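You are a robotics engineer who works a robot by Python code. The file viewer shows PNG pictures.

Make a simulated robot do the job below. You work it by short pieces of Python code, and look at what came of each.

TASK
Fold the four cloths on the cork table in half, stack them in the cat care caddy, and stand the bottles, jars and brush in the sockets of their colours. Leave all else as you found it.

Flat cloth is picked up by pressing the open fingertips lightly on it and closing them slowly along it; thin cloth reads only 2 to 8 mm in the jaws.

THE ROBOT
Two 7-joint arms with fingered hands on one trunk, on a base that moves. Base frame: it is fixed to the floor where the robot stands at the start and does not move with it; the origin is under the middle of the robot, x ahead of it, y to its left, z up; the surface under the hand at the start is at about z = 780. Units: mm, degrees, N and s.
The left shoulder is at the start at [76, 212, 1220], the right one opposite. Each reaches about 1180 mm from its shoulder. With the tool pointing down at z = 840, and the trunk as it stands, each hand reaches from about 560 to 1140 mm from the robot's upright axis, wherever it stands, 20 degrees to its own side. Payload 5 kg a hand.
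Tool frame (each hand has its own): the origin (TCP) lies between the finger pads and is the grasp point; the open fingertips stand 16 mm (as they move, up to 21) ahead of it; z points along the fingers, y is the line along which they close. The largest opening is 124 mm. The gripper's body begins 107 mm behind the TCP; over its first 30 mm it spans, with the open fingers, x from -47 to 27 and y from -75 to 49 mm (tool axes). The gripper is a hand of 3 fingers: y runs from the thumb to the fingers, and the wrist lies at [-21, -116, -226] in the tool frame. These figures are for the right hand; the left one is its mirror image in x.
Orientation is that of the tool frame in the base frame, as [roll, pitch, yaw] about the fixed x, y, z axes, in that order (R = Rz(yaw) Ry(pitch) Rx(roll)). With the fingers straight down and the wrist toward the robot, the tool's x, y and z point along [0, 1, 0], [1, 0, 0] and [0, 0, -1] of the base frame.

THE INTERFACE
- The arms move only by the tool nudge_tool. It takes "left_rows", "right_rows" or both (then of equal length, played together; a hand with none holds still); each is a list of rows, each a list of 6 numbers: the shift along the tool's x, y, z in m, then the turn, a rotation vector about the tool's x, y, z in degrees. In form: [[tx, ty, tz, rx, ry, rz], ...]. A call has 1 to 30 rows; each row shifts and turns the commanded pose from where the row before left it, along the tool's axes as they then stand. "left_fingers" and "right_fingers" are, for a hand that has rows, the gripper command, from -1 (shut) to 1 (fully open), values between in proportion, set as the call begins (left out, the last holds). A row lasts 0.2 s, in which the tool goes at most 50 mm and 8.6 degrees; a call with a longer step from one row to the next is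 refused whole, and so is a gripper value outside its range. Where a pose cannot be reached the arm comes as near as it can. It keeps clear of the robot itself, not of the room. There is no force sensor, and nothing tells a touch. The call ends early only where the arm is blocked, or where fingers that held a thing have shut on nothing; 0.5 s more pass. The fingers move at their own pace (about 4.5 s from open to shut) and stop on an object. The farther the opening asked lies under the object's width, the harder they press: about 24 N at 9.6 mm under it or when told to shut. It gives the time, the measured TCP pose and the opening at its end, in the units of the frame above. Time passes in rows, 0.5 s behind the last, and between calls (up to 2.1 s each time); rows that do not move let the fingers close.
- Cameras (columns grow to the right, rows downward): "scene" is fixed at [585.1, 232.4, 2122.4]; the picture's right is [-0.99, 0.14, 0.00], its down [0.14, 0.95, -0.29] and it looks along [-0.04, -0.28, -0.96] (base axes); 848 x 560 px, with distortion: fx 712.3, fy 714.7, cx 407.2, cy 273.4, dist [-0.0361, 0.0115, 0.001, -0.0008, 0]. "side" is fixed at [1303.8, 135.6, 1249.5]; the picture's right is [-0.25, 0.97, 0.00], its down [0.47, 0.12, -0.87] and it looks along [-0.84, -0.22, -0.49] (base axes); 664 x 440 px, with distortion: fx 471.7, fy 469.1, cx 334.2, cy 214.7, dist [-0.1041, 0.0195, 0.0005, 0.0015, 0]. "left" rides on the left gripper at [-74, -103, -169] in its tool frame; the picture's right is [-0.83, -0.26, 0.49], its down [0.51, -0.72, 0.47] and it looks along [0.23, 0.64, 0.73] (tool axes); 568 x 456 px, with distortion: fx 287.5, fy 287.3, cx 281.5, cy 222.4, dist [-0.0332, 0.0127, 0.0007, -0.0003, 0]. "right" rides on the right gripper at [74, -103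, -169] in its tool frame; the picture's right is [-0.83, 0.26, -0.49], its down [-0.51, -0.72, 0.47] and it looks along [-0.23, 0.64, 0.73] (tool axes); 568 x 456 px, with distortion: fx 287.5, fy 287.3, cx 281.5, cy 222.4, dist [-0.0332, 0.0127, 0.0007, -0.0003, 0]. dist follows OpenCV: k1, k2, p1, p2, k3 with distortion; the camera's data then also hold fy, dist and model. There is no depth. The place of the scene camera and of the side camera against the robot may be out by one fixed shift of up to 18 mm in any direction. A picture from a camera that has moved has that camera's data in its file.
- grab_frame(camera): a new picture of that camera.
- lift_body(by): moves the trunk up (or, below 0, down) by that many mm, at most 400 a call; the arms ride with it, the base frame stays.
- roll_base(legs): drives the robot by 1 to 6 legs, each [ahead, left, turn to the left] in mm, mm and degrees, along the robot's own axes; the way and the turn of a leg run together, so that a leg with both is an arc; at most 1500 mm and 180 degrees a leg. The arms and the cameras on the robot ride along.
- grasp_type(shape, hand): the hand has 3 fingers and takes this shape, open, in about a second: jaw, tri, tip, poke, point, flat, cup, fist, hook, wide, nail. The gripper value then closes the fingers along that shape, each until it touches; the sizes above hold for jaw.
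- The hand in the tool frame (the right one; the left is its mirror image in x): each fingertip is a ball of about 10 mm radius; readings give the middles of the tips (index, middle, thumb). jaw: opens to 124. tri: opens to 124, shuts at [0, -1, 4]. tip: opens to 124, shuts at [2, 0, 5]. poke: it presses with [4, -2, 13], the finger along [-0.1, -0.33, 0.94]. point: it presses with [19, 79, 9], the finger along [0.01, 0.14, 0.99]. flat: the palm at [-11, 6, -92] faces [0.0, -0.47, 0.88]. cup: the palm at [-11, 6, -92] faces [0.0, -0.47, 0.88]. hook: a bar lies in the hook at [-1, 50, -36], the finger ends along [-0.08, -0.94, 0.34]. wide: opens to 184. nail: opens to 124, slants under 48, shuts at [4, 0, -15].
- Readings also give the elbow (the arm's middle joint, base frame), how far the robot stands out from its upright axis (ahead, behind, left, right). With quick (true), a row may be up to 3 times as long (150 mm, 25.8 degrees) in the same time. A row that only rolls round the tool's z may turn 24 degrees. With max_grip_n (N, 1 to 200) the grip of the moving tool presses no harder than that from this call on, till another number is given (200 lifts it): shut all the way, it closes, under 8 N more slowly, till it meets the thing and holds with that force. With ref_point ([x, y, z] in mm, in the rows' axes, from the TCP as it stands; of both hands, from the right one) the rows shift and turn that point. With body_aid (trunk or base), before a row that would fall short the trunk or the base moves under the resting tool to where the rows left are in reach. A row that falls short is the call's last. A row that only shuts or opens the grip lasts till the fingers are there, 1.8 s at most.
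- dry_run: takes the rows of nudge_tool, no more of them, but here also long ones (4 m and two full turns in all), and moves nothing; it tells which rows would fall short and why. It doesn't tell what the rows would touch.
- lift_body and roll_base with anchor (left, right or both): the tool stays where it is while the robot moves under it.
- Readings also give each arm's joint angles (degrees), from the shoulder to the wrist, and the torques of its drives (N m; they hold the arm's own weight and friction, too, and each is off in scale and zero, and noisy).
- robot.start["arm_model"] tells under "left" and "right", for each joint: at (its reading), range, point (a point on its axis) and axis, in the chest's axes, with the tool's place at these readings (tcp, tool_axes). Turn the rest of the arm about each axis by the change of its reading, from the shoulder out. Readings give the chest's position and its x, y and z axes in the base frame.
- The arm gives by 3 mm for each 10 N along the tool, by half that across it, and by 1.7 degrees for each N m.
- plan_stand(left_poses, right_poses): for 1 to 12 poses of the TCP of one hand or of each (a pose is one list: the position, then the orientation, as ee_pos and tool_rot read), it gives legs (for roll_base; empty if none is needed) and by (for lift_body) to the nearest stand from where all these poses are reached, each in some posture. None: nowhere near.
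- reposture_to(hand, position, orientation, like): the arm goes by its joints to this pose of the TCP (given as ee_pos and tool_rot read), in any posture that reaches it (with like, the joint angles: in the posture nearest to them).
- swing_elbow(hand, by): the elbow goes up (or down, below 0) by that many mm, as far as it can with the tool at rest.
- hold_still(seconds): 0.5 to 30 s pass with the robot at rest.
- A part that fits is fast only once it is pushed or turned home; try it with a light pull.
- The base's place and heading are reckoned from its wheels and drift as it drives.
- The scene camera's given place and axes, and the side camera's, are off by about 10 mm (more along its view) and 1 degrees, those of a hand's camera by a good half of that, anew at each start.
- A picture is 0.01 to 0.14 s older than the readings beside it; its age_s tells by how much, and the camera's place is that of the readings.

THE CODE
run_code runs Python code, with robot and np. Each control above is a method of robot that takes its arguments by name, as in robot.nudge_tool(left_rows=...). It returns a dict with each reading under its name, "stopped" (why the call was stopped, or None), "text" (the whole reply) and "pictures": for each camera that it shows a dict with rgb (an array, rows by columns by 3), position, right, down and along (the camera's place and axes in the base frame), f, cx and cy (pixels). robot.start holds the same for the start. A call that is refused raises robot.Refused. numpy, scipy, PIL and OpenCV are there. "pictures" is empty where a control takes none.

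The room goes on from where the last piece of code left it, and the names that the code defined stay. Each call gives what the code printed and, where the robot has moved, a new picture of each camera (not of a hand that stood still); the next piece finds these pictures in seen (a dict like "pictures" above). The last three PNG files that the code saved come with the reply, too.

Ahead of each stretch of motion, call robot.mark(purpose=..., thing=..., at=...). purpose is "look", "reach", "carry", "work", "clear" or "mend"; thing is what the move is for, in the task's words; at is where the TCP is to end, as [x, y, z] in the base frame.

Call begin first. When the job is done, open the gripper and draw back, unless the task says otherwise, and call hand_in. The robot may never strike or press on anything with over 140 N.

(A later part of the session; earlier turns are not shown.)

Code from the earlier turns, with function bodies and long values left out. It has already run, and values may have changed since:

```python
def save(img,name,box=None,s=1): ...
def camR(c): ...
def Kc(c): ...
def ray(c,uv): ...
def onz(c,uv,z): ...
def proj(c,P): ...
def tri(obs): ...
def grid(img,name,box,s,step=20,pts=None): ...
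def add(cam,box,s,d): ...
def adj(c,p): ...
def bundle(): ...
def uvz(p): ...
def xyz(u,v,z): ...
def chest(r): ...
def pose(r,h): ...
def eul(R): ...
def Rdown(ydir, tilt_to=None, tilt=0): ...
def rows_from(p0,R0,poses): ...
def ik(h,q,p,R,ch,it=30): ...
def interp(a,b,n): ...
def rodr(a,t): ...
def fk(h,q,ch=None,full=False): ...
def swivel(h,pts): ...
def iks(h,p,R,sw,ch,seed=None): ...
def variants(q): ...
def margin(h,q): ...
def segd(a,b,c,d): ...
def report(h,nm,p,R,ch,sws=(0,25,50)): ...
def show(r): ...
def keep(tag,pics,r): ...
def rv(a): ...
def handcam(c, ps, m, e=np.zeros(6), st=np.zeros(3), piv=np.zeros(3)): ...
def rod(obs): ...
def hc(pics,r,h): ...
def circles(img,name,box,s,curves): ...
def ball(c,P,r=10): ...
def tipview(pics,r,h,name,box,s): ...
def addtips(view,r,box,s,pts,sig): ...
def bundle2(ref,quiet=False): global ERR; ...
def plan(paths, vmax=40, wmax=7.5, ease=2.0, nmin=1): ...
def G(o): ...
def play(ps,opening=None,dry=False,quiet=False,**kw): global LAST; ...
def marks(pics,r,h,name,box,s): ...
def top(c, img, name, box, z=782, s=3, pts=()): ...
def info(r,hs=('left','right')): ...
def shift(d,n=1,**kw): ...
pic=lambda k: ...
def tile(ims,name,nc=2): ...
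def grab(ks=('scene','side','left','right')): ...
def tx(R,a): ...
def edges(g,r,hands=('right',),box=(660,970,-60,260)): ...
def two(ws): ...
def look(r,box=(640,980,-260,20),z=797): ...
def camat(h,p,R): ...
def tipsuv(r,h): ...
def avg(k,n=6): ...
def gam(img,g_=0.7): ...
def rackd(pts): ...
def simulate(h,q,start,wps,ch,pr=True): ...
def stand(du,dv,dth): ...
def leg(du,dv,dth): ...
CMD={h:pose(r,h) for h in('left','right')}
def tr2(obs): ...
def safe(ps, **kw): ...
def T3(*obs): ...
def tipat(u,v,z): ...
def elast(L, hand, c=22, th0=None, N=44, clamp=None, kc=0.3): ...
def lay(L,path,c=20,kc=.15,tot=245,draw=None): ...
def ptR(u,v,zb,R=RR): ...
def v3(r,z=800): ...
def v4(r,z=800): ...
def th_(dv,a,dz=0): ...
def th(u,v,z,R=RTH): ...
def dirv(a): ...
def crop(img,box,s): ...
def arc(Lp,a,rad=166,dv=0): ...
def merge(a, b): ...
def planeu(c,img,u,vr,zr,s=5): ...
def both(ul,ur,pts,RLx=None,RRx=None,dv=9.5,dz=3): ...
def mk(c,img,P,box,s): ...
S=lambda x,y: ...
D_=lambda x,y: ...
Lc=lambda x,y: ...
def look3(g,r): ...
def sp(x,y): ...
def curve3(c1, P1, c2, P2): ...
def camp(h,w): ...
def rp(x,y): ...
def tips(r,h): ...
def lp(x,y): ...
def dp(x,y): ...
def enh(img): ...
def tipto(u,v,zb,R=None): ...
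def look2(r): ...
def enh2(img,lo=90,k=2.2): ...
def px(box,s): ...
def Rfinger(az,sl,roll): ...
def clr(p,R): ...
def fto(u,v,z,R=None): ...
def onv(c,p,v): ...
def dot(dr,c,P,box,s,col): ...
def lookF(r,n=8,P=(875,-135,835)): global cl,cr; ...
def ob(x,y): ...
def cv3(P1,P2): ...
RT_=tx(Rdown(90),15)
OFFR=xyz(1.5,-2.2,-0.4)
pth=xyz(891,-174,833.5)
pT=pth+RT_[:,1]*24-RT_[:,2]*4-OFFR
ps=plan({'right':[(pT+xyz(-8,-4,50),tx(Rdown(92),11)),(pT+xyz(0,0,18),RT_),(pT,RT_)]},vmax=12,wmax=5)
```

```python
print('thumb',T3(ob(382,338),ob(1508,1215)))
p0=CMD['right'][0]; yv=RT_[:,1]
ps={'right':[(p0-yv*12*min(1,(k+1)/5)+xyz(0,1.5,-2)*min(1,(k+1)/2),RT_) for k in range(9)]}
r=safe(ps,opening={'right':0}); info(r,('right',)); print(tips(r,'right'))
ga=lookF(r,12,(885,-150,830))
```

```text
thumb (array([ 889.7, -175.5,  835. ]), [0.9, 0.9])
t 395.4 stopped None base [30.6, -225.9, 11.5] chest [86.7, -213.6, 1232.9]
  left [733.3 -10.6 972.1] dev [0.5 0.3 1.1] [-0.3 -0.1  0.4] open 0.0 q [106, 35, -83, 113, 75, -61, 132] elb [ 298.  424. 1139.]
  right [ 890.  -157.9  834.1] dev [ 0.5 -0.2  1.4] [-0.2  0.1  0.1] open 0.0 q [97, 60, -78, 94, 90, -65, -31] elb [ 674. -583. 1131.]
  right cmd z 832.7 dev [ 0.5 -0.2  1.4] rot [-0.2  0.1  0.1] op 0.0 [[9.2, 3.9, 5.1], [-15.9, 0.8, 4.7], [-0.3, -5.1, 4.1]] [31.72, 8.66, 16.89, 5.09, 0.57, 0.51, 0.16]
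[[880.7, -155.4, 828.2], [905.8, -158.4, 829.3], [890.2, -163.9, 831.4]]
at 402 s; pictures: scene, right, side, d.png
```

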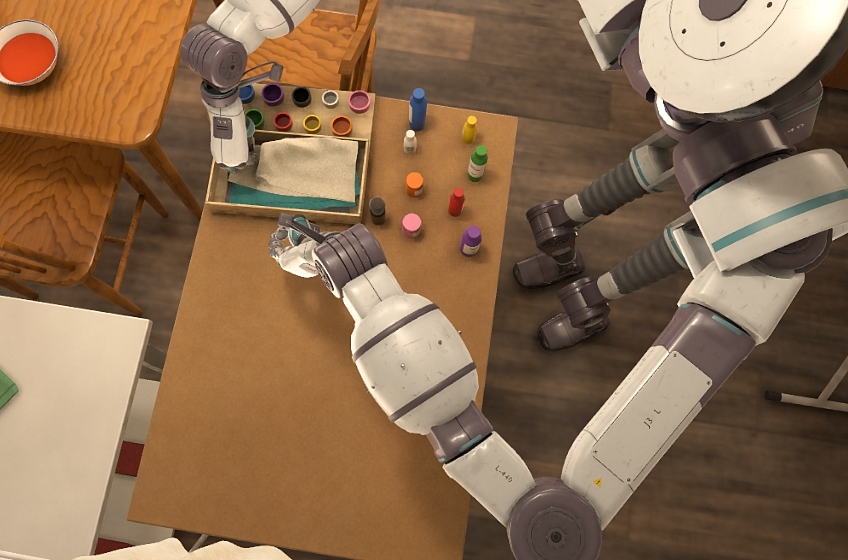

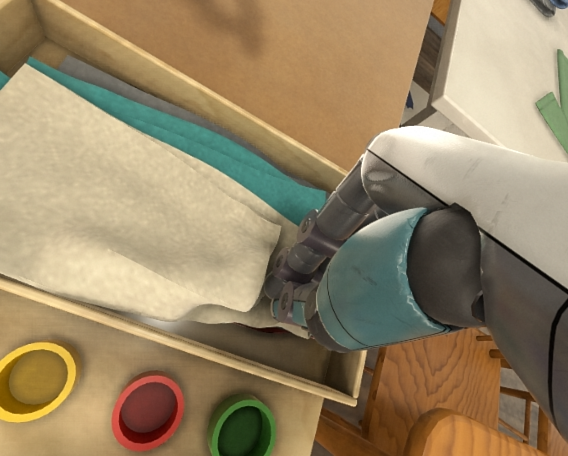

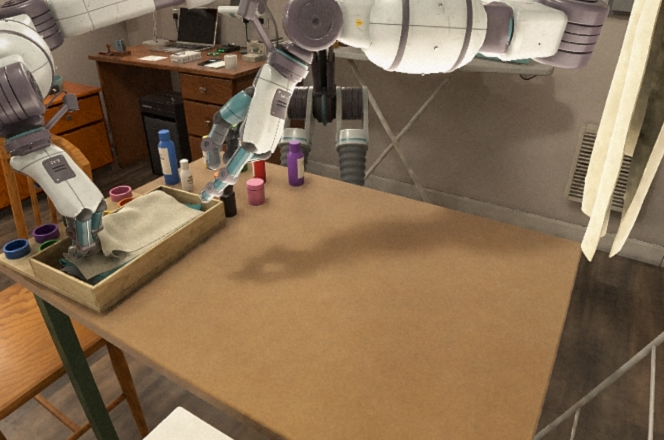

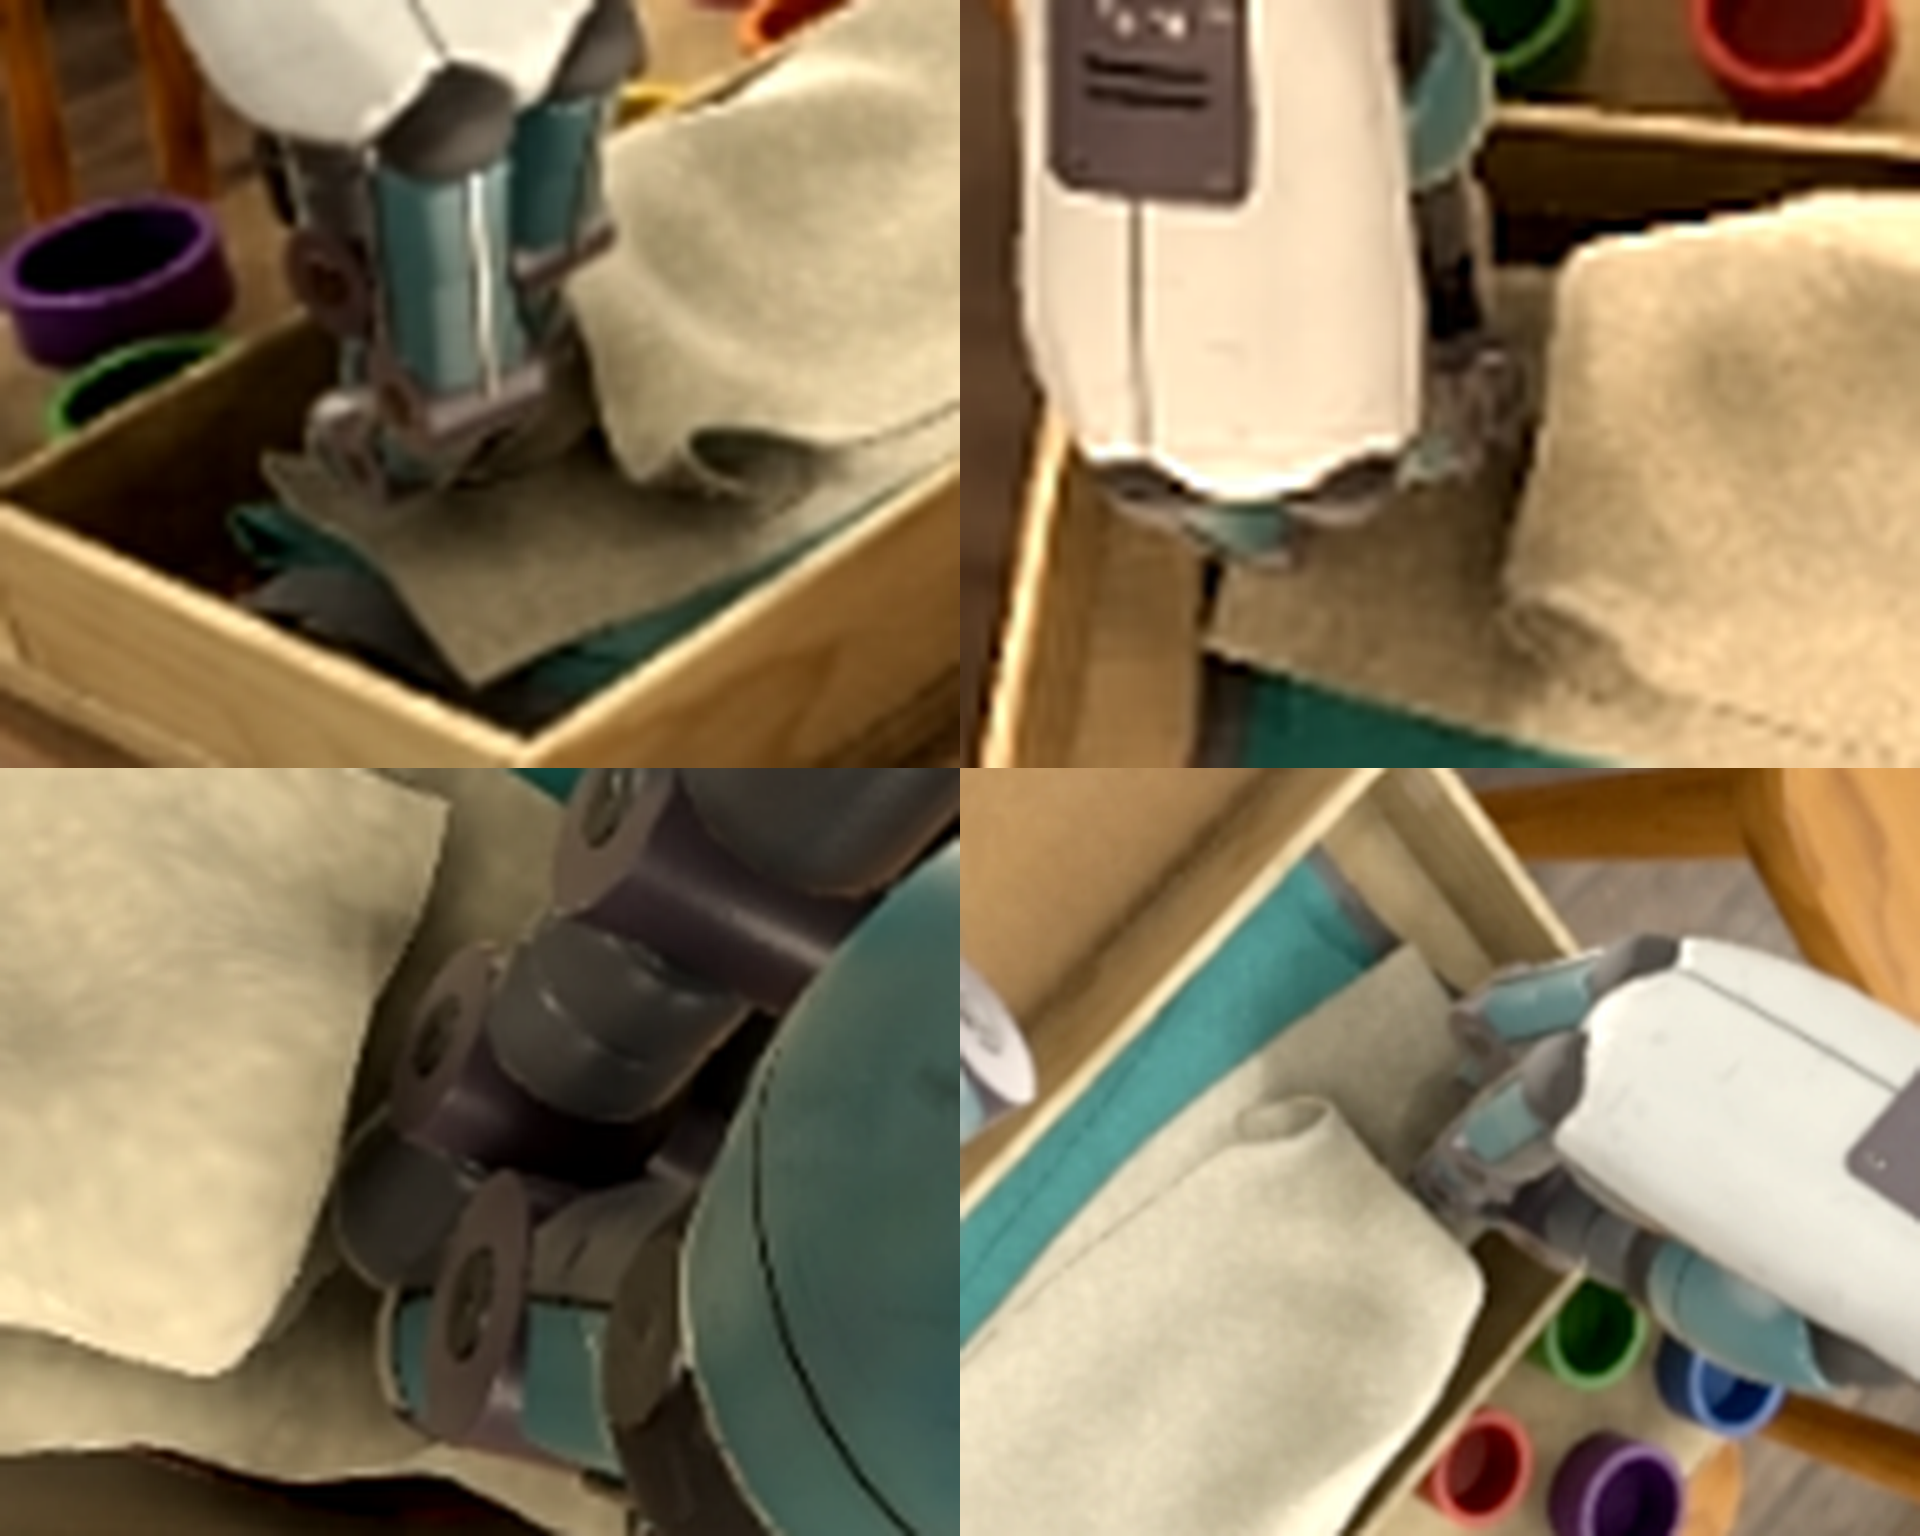

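```python
RH=tx(Rdown(92),-10)
pH=xyz(849,-165,849)-OFFR
p0=CMD['right'][0]
ps=plan({'right':[(p0+xyz(2,0,22),tx(Rdown(90),12)),(xyz(872,-163,880),tx(Rdown(91),0)),(pH+xyz(0,-1,26),RH),(pH,RH)]},vmax=12,wmax=5)
if play(ps,dry=True):
    robot.mark(purpose='mend',thing='cream cloth',at=pH.tolist())
    n=len(ps['right'])
    r=play({'right':ps['right'][:n-5]},opening={'right':42}); print(tips(r,'right'),n)
    ga=lookF(r,12,(860,-160,840))
```

```text
dry 12 every row is in reach
t 406.0 stopped None base [30.6, -225.9, 11.5] chest [87.1, -213.6, 1231.2]
  left [733.3 -10.5 972.5] dev [0.5 0.4 1.5] [-0.3 -0.1  0.4] open 0.0 q [106, 35, -83, 113, 75, -61, 132] elb [ 298.  424. 1138.]
  right [ 864.3 -164.1  882.1] dev [-0.  -0.7  2.6] [-0.1  0.1 -0.1] open 42.2 q [92, 69, -72, 101, 106, -53, -42] elb [ 632. -651. 1143.]
[[856.4, -132.6, 879.6], [878.5, -133.1, 878.6], [864.6, -195.4, 876.8]] 12
at 406 s; pictures: scene, right, side, d.png
```

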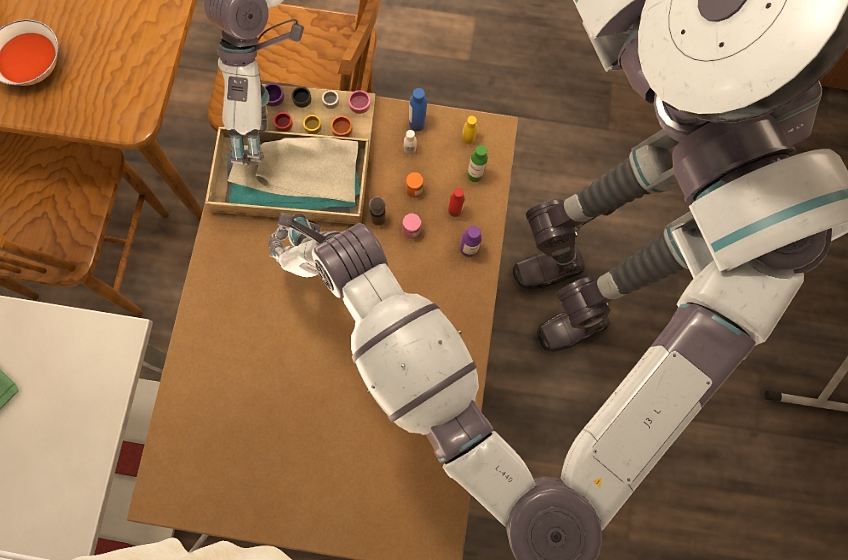

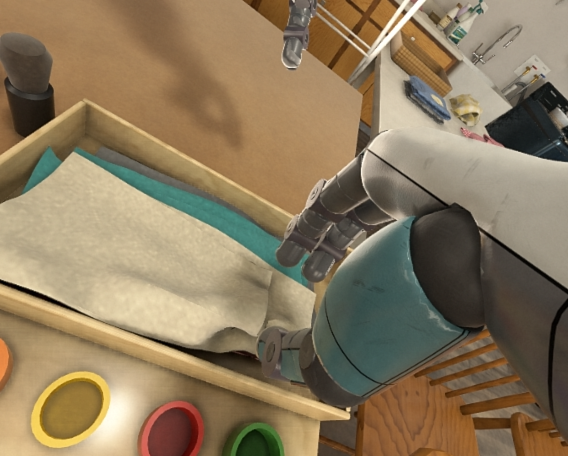

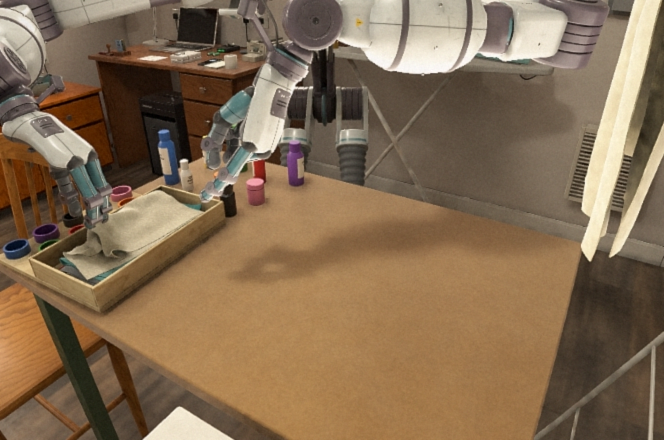

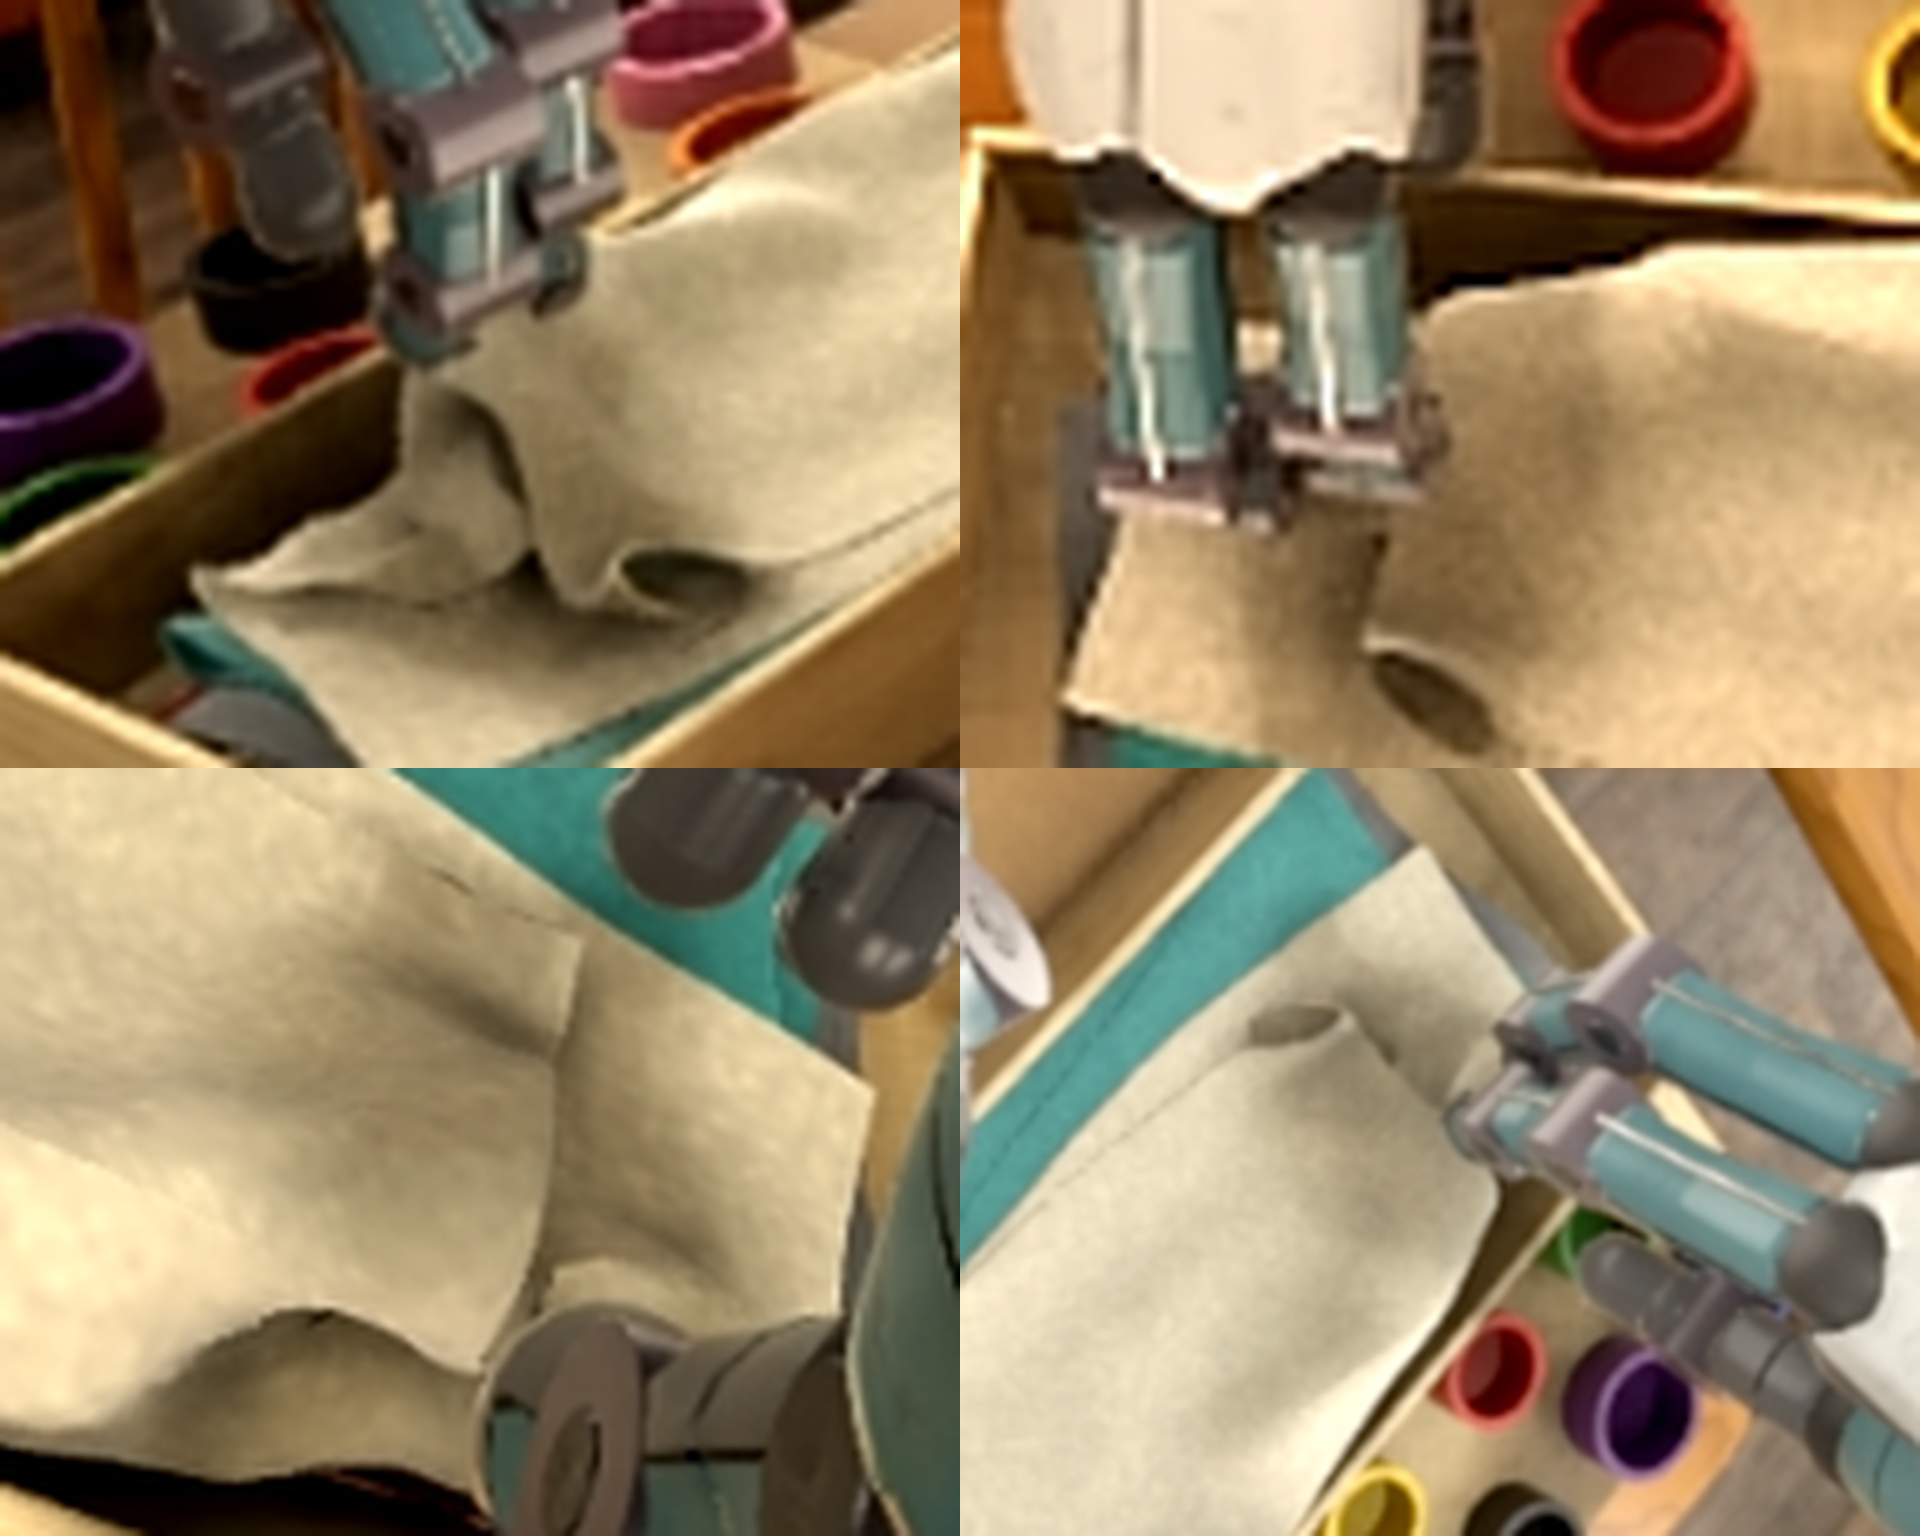

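```python
cv3([(470,1365),(400,1335),(320,1308),(230,1330),(160,1385)],[(1490,1165),(1497,1200),(1480,1260),(1445,1320),(1400,1390),(1350,1470)])
print('nose'); cv3([(450,1485),(350,1468),(240,1482),(120,1462)],[(1497,1200),(1480,1260),(1445,1320),(1400,1390),(1350,1470),(1315,1520)])
ps=plan({'right':[(pH+xyz(0,-1,24),RH),(pH+xyz(0,-1,-2),RH)]},vmax=10,wmax=5)
r=play(ps); print(tips(r,'right'))
ga=lookF(r,12,(855,-160,840))
```

```text
(array([ 865.5, -181.9,  841.2]), [0.0, 0.0])
(array([ 855.9, -184. ,  845. ]), [0.0, 0.0])
(array([ 846.3, -186.4,  847.8]), [0.0, 0.0])
(array([ 839.6, -191.1,  844.7]), [0.1, 0.1])
(array([ 836.5, -196.9,  839.5]), [0.0, 0.0])
nose
(array([ 870.9, -190.2,  830.8]), [0.5, 0.5])
(array([ 859.3, -194.1,  833.8]), [0.0, 0.0])
(array([ 849.2, -199.7,  832.9]), [0.1, 0.1])
(array([ 837.2, -202.9,  833. ]), [0.1, 0.1])
t 407.8 stopped None base [30.6, -225.9, 11.5] chest [87.3, -213.5, 1231.2]
  left [733.4 -10.4 972.4] dev [0.6 0.4 1.4] [-0.3 -0.1  0.4] open 0.0 q [106, 35, -83, 113, 75, -61, 132] elb [ 298.  424. 1138.]
  right [ 847.7 -164.3  849.1] dev [ 0.2 -0.5  1.7] [-0.   0.5  0.2] open 42.2 q [86, 71, -70, 102, 113, -45, -51] elb [ 616. -667. 1129.]
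[[839.5, -132.9, 850.3], [861.6, -133.1, 849.0], [848.1, -194.9, 840.3]]
at 408 s; pictures: scene, right, side, d.png
```

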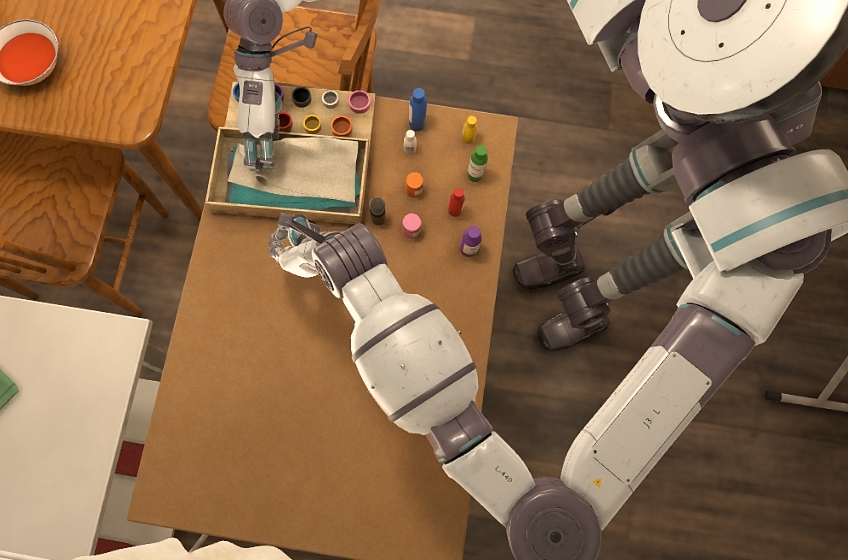

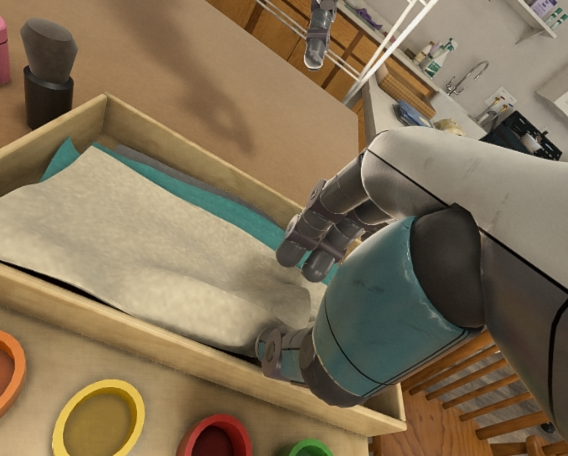

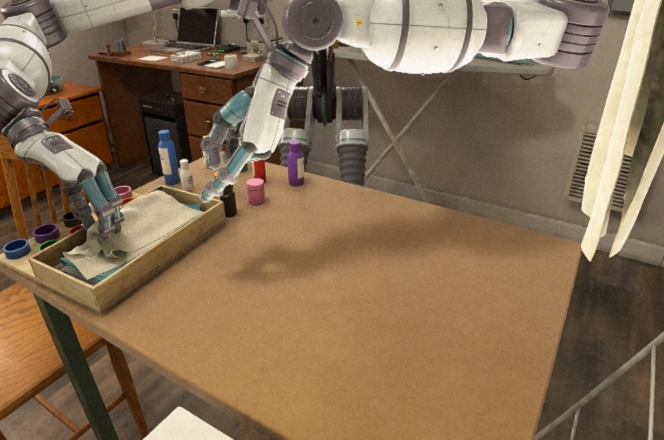

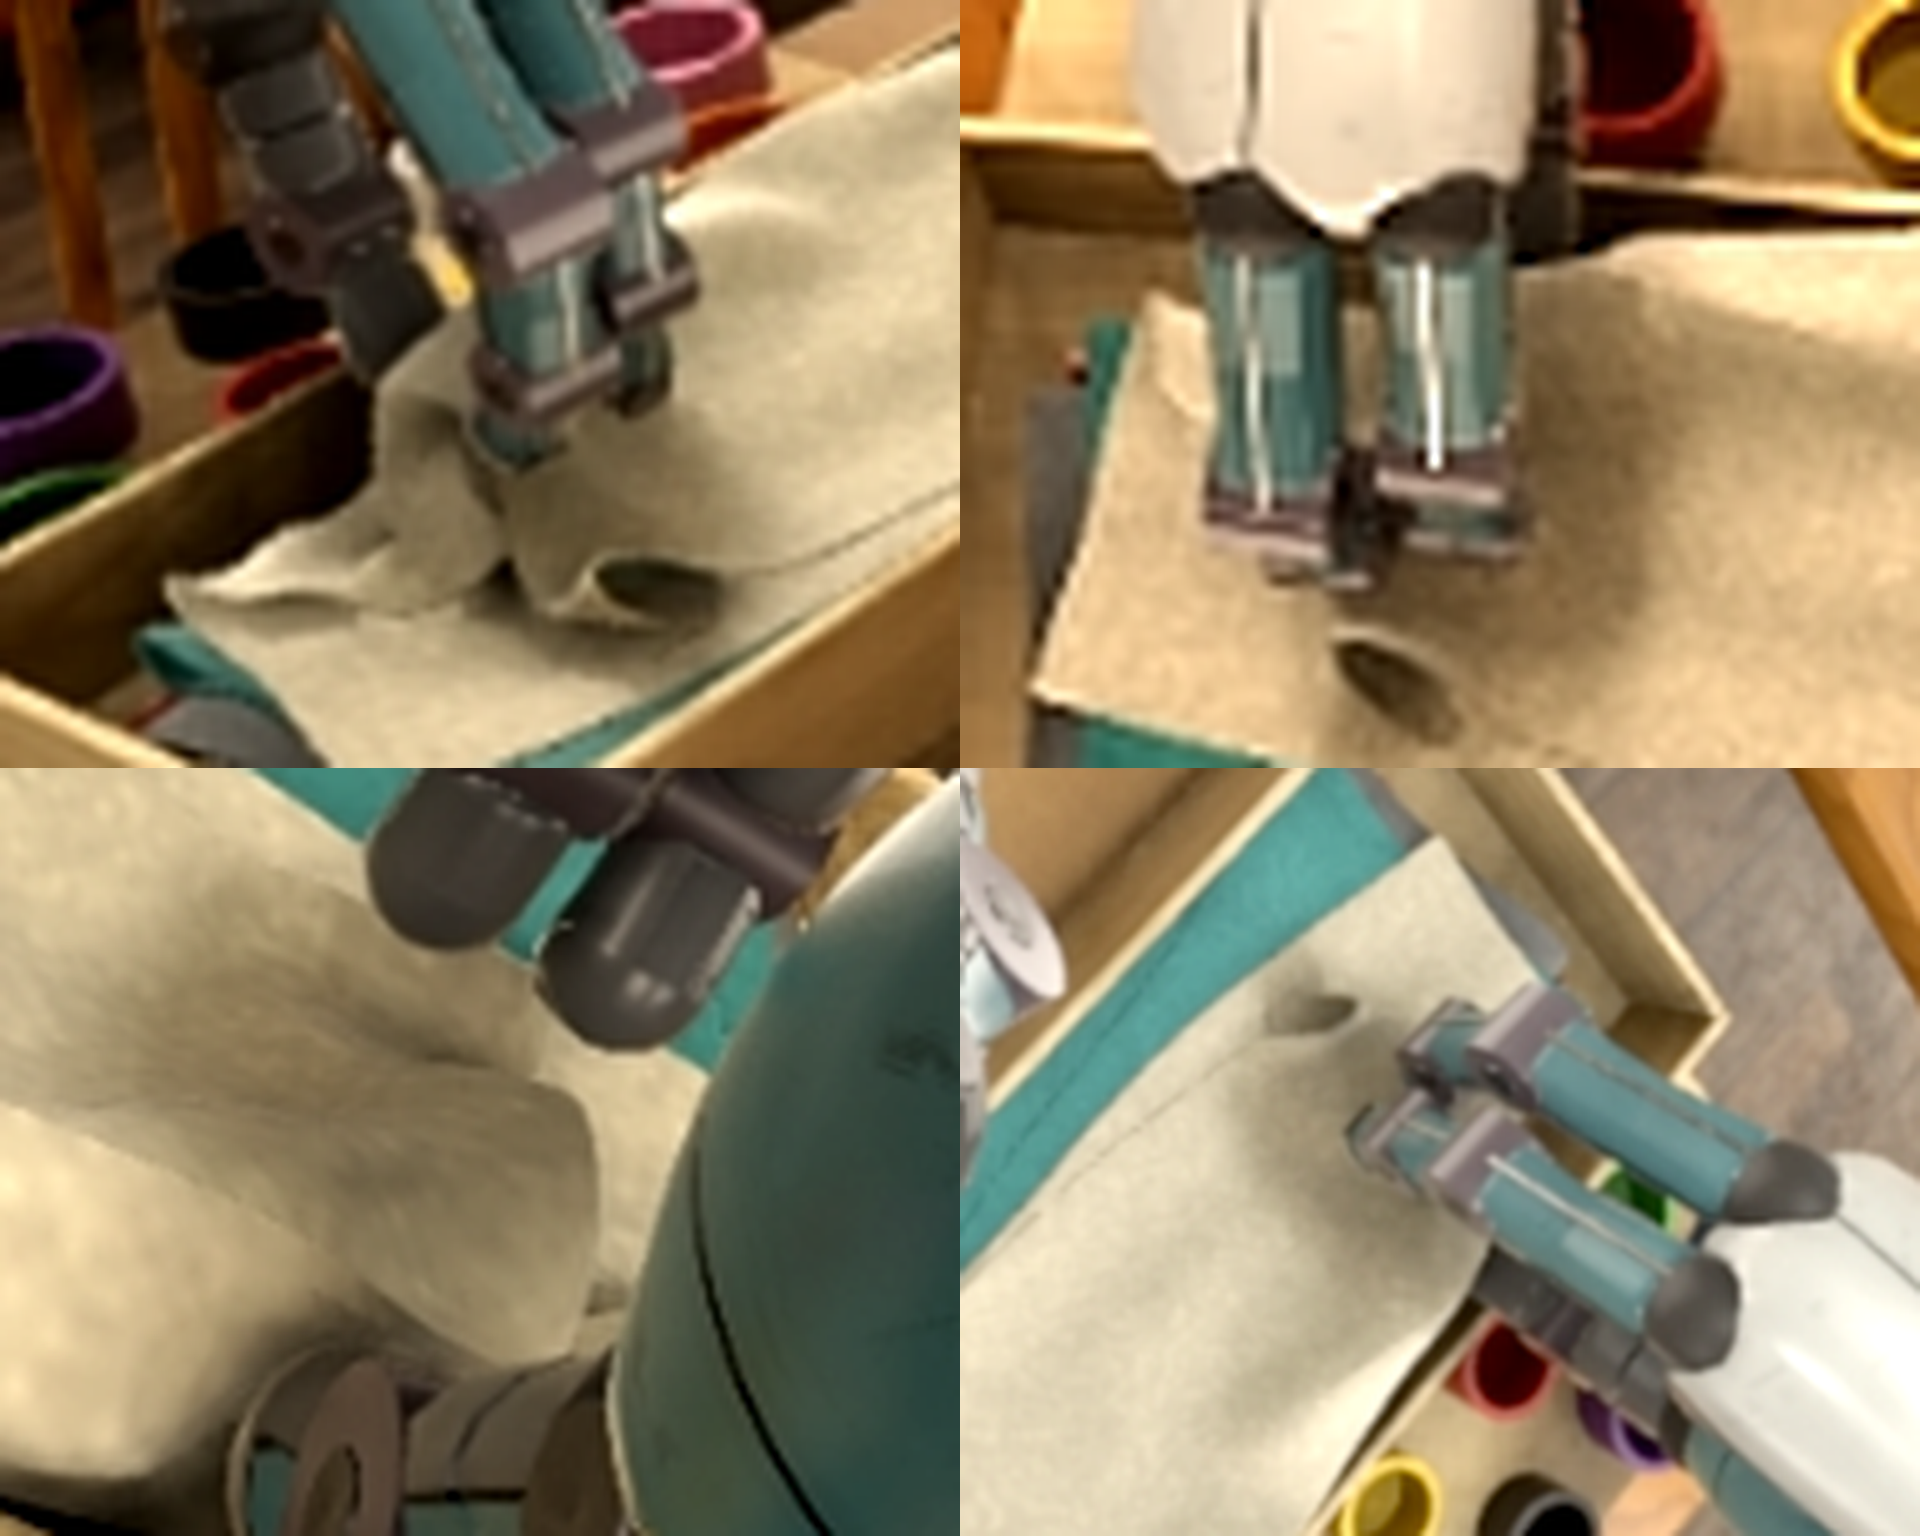

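```python
RH2=tx(Rdown(92),-3); p0=CMD['right'][0]
p1=p0+xyz(0,0,-4); p2=p0+xyz(0,-4,-3)
ps={'right':[((p0+p1)/2,tx(Rdown(92),-6.5)),(p1,RH2)]+[(p1+(p2-p1)*min(1,(k+1)/6),RH2) for k in range(9)]}
r=safe(ps,opening={'right':0}); info(r,('right',)); print(tips(r,'right'))
ga=lookF(r,12,(855,-160,840))
```

```text
t 410.2 stopped None base [30.6, -225.9, 11.5] chest [86.9, -213.6, 1232.2]
  left [733.3 -10.5 972.5] dev [0.5 0.4 1.5] [-0.3 -0.1  0.4] open 0.0 q [106, 35, -83, 113, 75, -61, 132] elb [ 298.  424. 1139.]
  right [ 848.  -168.4  846.7] dev [ 0.5 -0.6  2.3] [0.  0.1 0. ] open 0.0 q [90, 70, -74, 102, 105, -50, -44] elb [ 627. -655. 1136.]
  right cmd z 844.4 dev [ 0.5 -0.6  2.3] rot [0.  0.1 0. ] op 0.0 [[5.8, 4.6, 5.4], [-15.8, 2.8, 4.6], [-0.4, -13.4, 4.6]] [26.19, 13.6, 16.7, 5.28, 0.96, 0.8, 0.2]
[[842.0, -163.8, 841.6], [863.7, -164.8, 842.2], [848.8, -181.5, 841.4]]
at 410 s; pictures: scene, right, side, d.png
```

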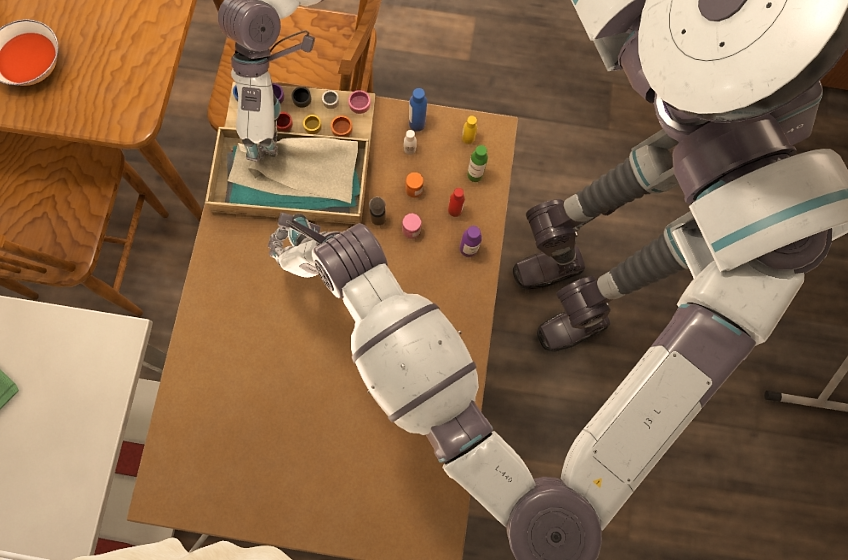

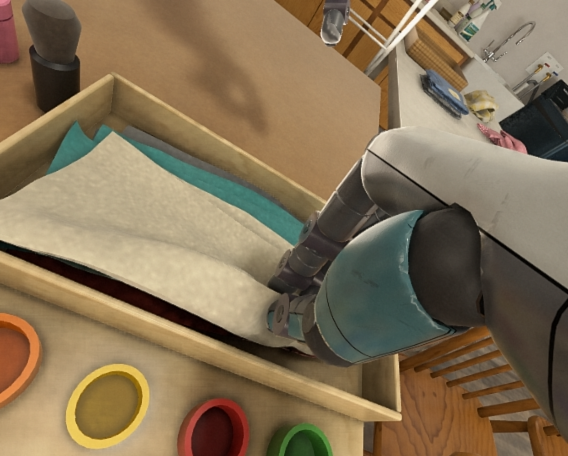

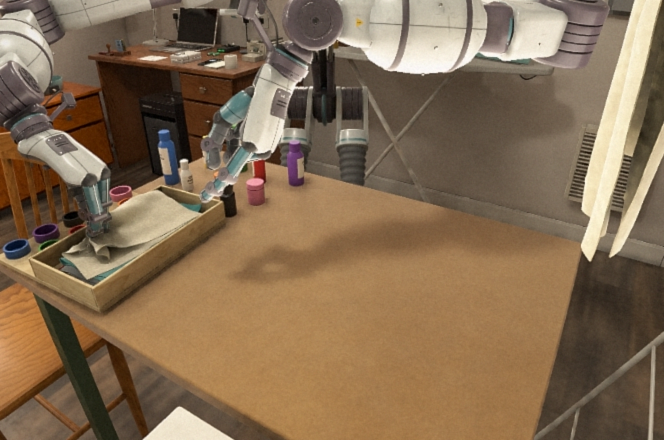

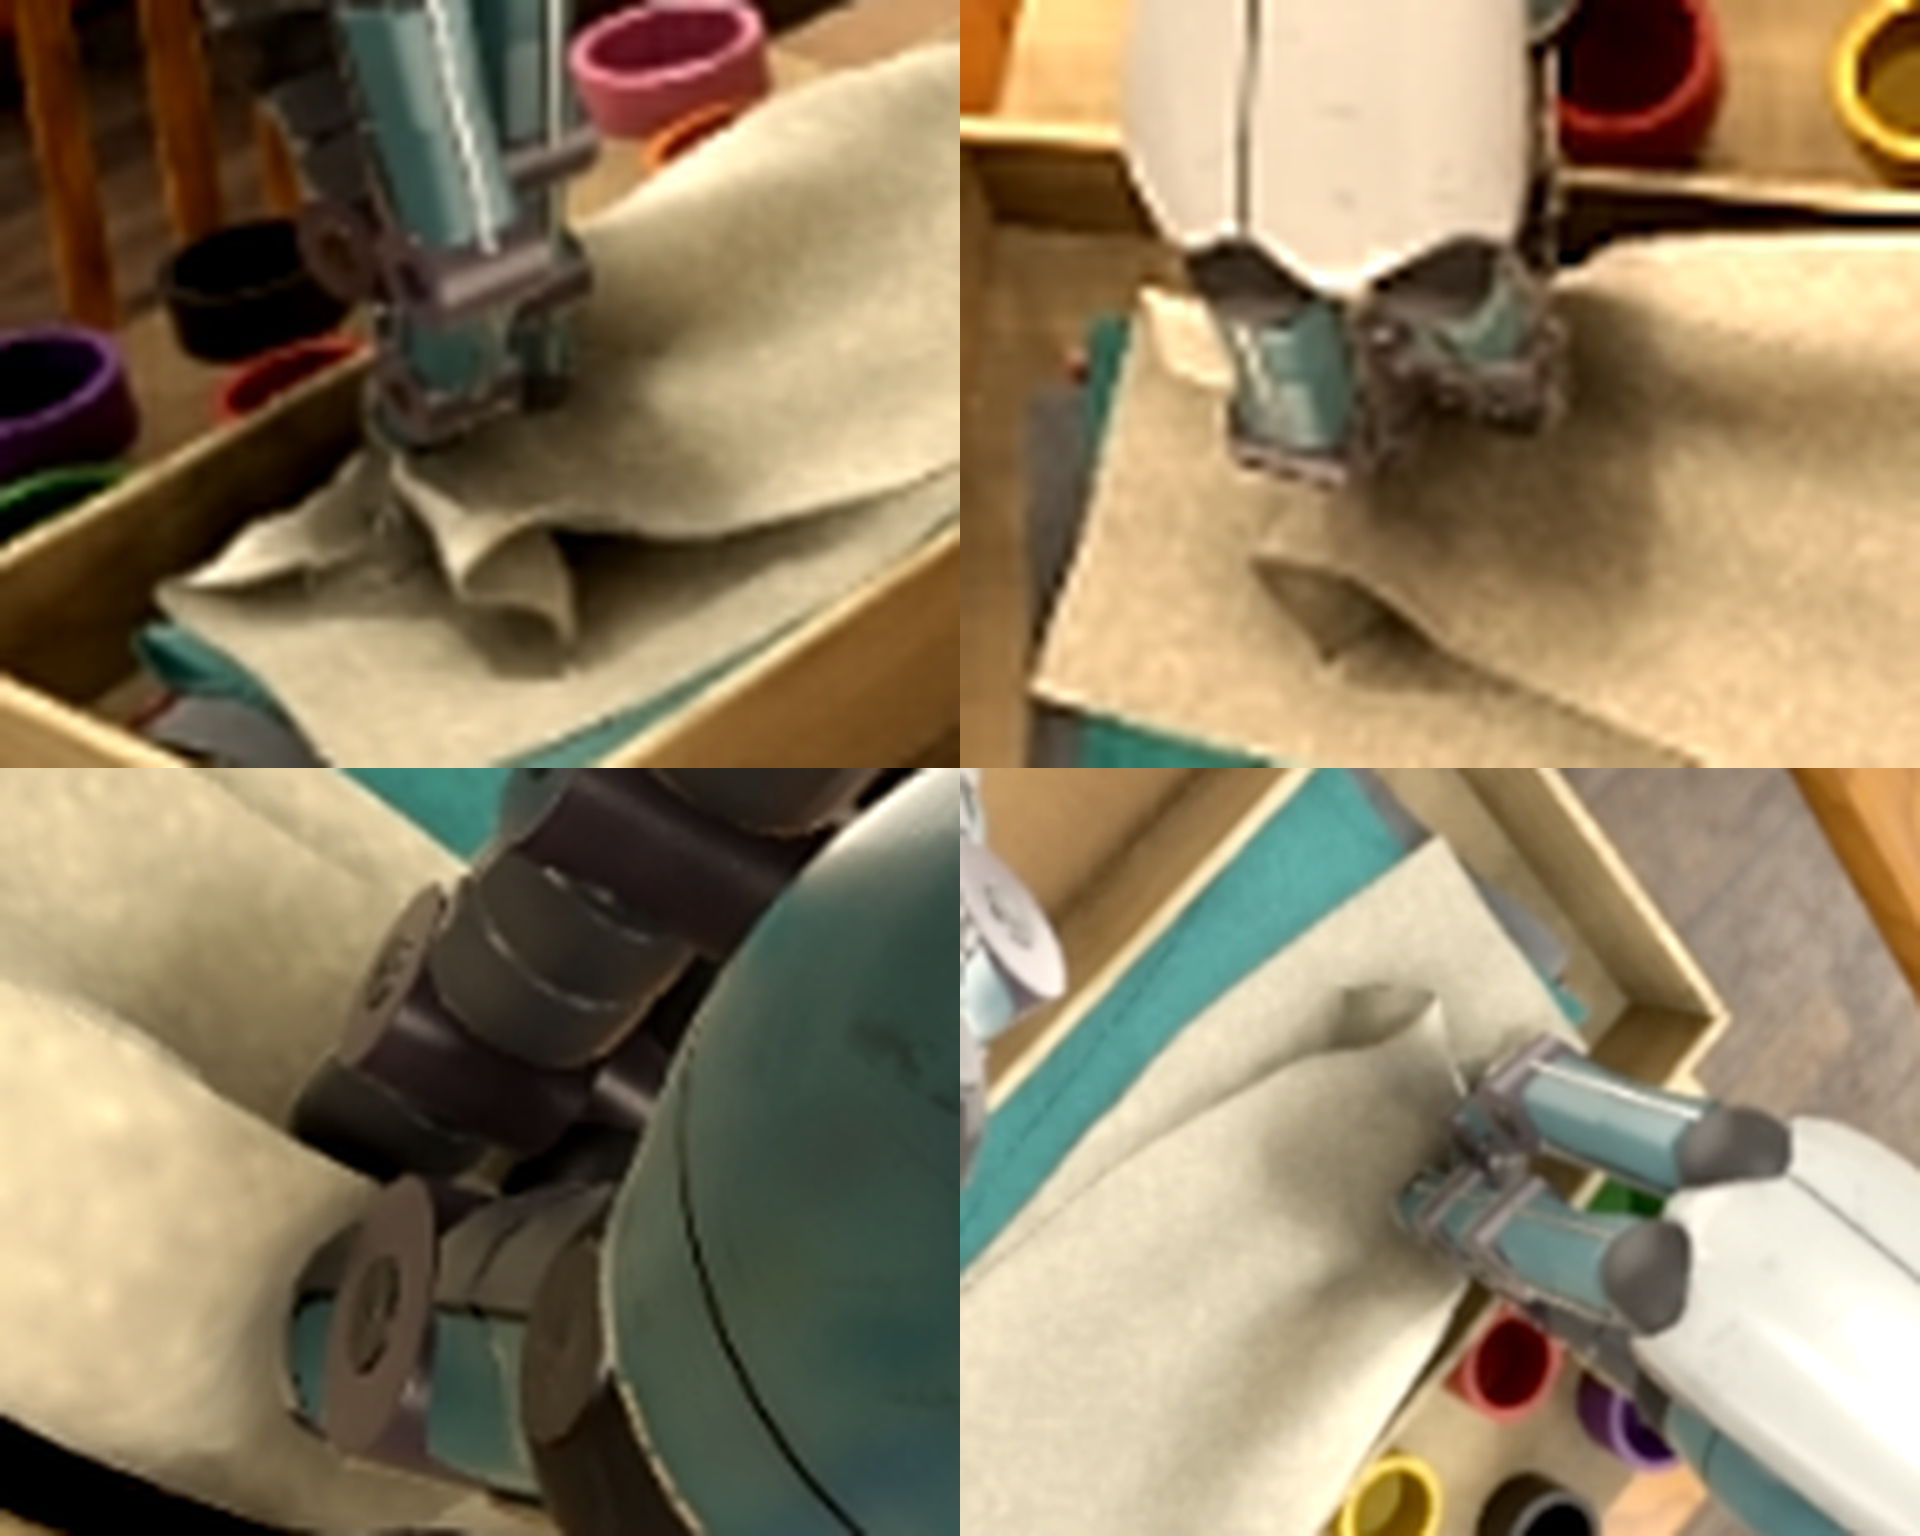

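```python
ps=plan({'right':[(xyz(847,-163,862),tx(Rdown(92),-5)),(xyz(847,-150,876),tx(Rdown(92),-10))]},vmax=9,wmax=4)
robot.mark(purpose='mend',thing='cream cloth',at=ps['right'][-1][0].tolist())
r=safe(ps); info(r,('right',))
ga=lookF(r,12,(865,-135,845))
```

```text
t 412.1 stopped None base [30.6, -225.9, 11.5] chest [86.8, -213.7, 1232.2]
  left [733.3 -10.6 972.5] dev [0.5 0.3 1.5] [-0.3 -0.1  0.4] open 0.0 q [106, 35, -83, 113, 75, -61, 132] elb [ 298.  424. 1139.]
  right [ 847.4 -150.8  877.9] dev [ 0.4 -0.8  1.9] [ 0.1  0.3 -0.1] open 0.0 q [88, 70, -70, 102, 112, -47, -48] elb [ 622. -662. 1136.]
  right cmd z 876.0 dev [ 0.4 -0.8  1.9] rot [ 0.1  0.3 -0.1] op 0.0 [[5.8, 4.6, 5.4], [-15.8, 1.7, 5.0], [-0.4, -13.4, 4.6]] [25.31, 14.59, 16.92, 5.12, 0.94, 0.81, 0.24]
at 412 s; pictures: scene, right, side, d.png
```

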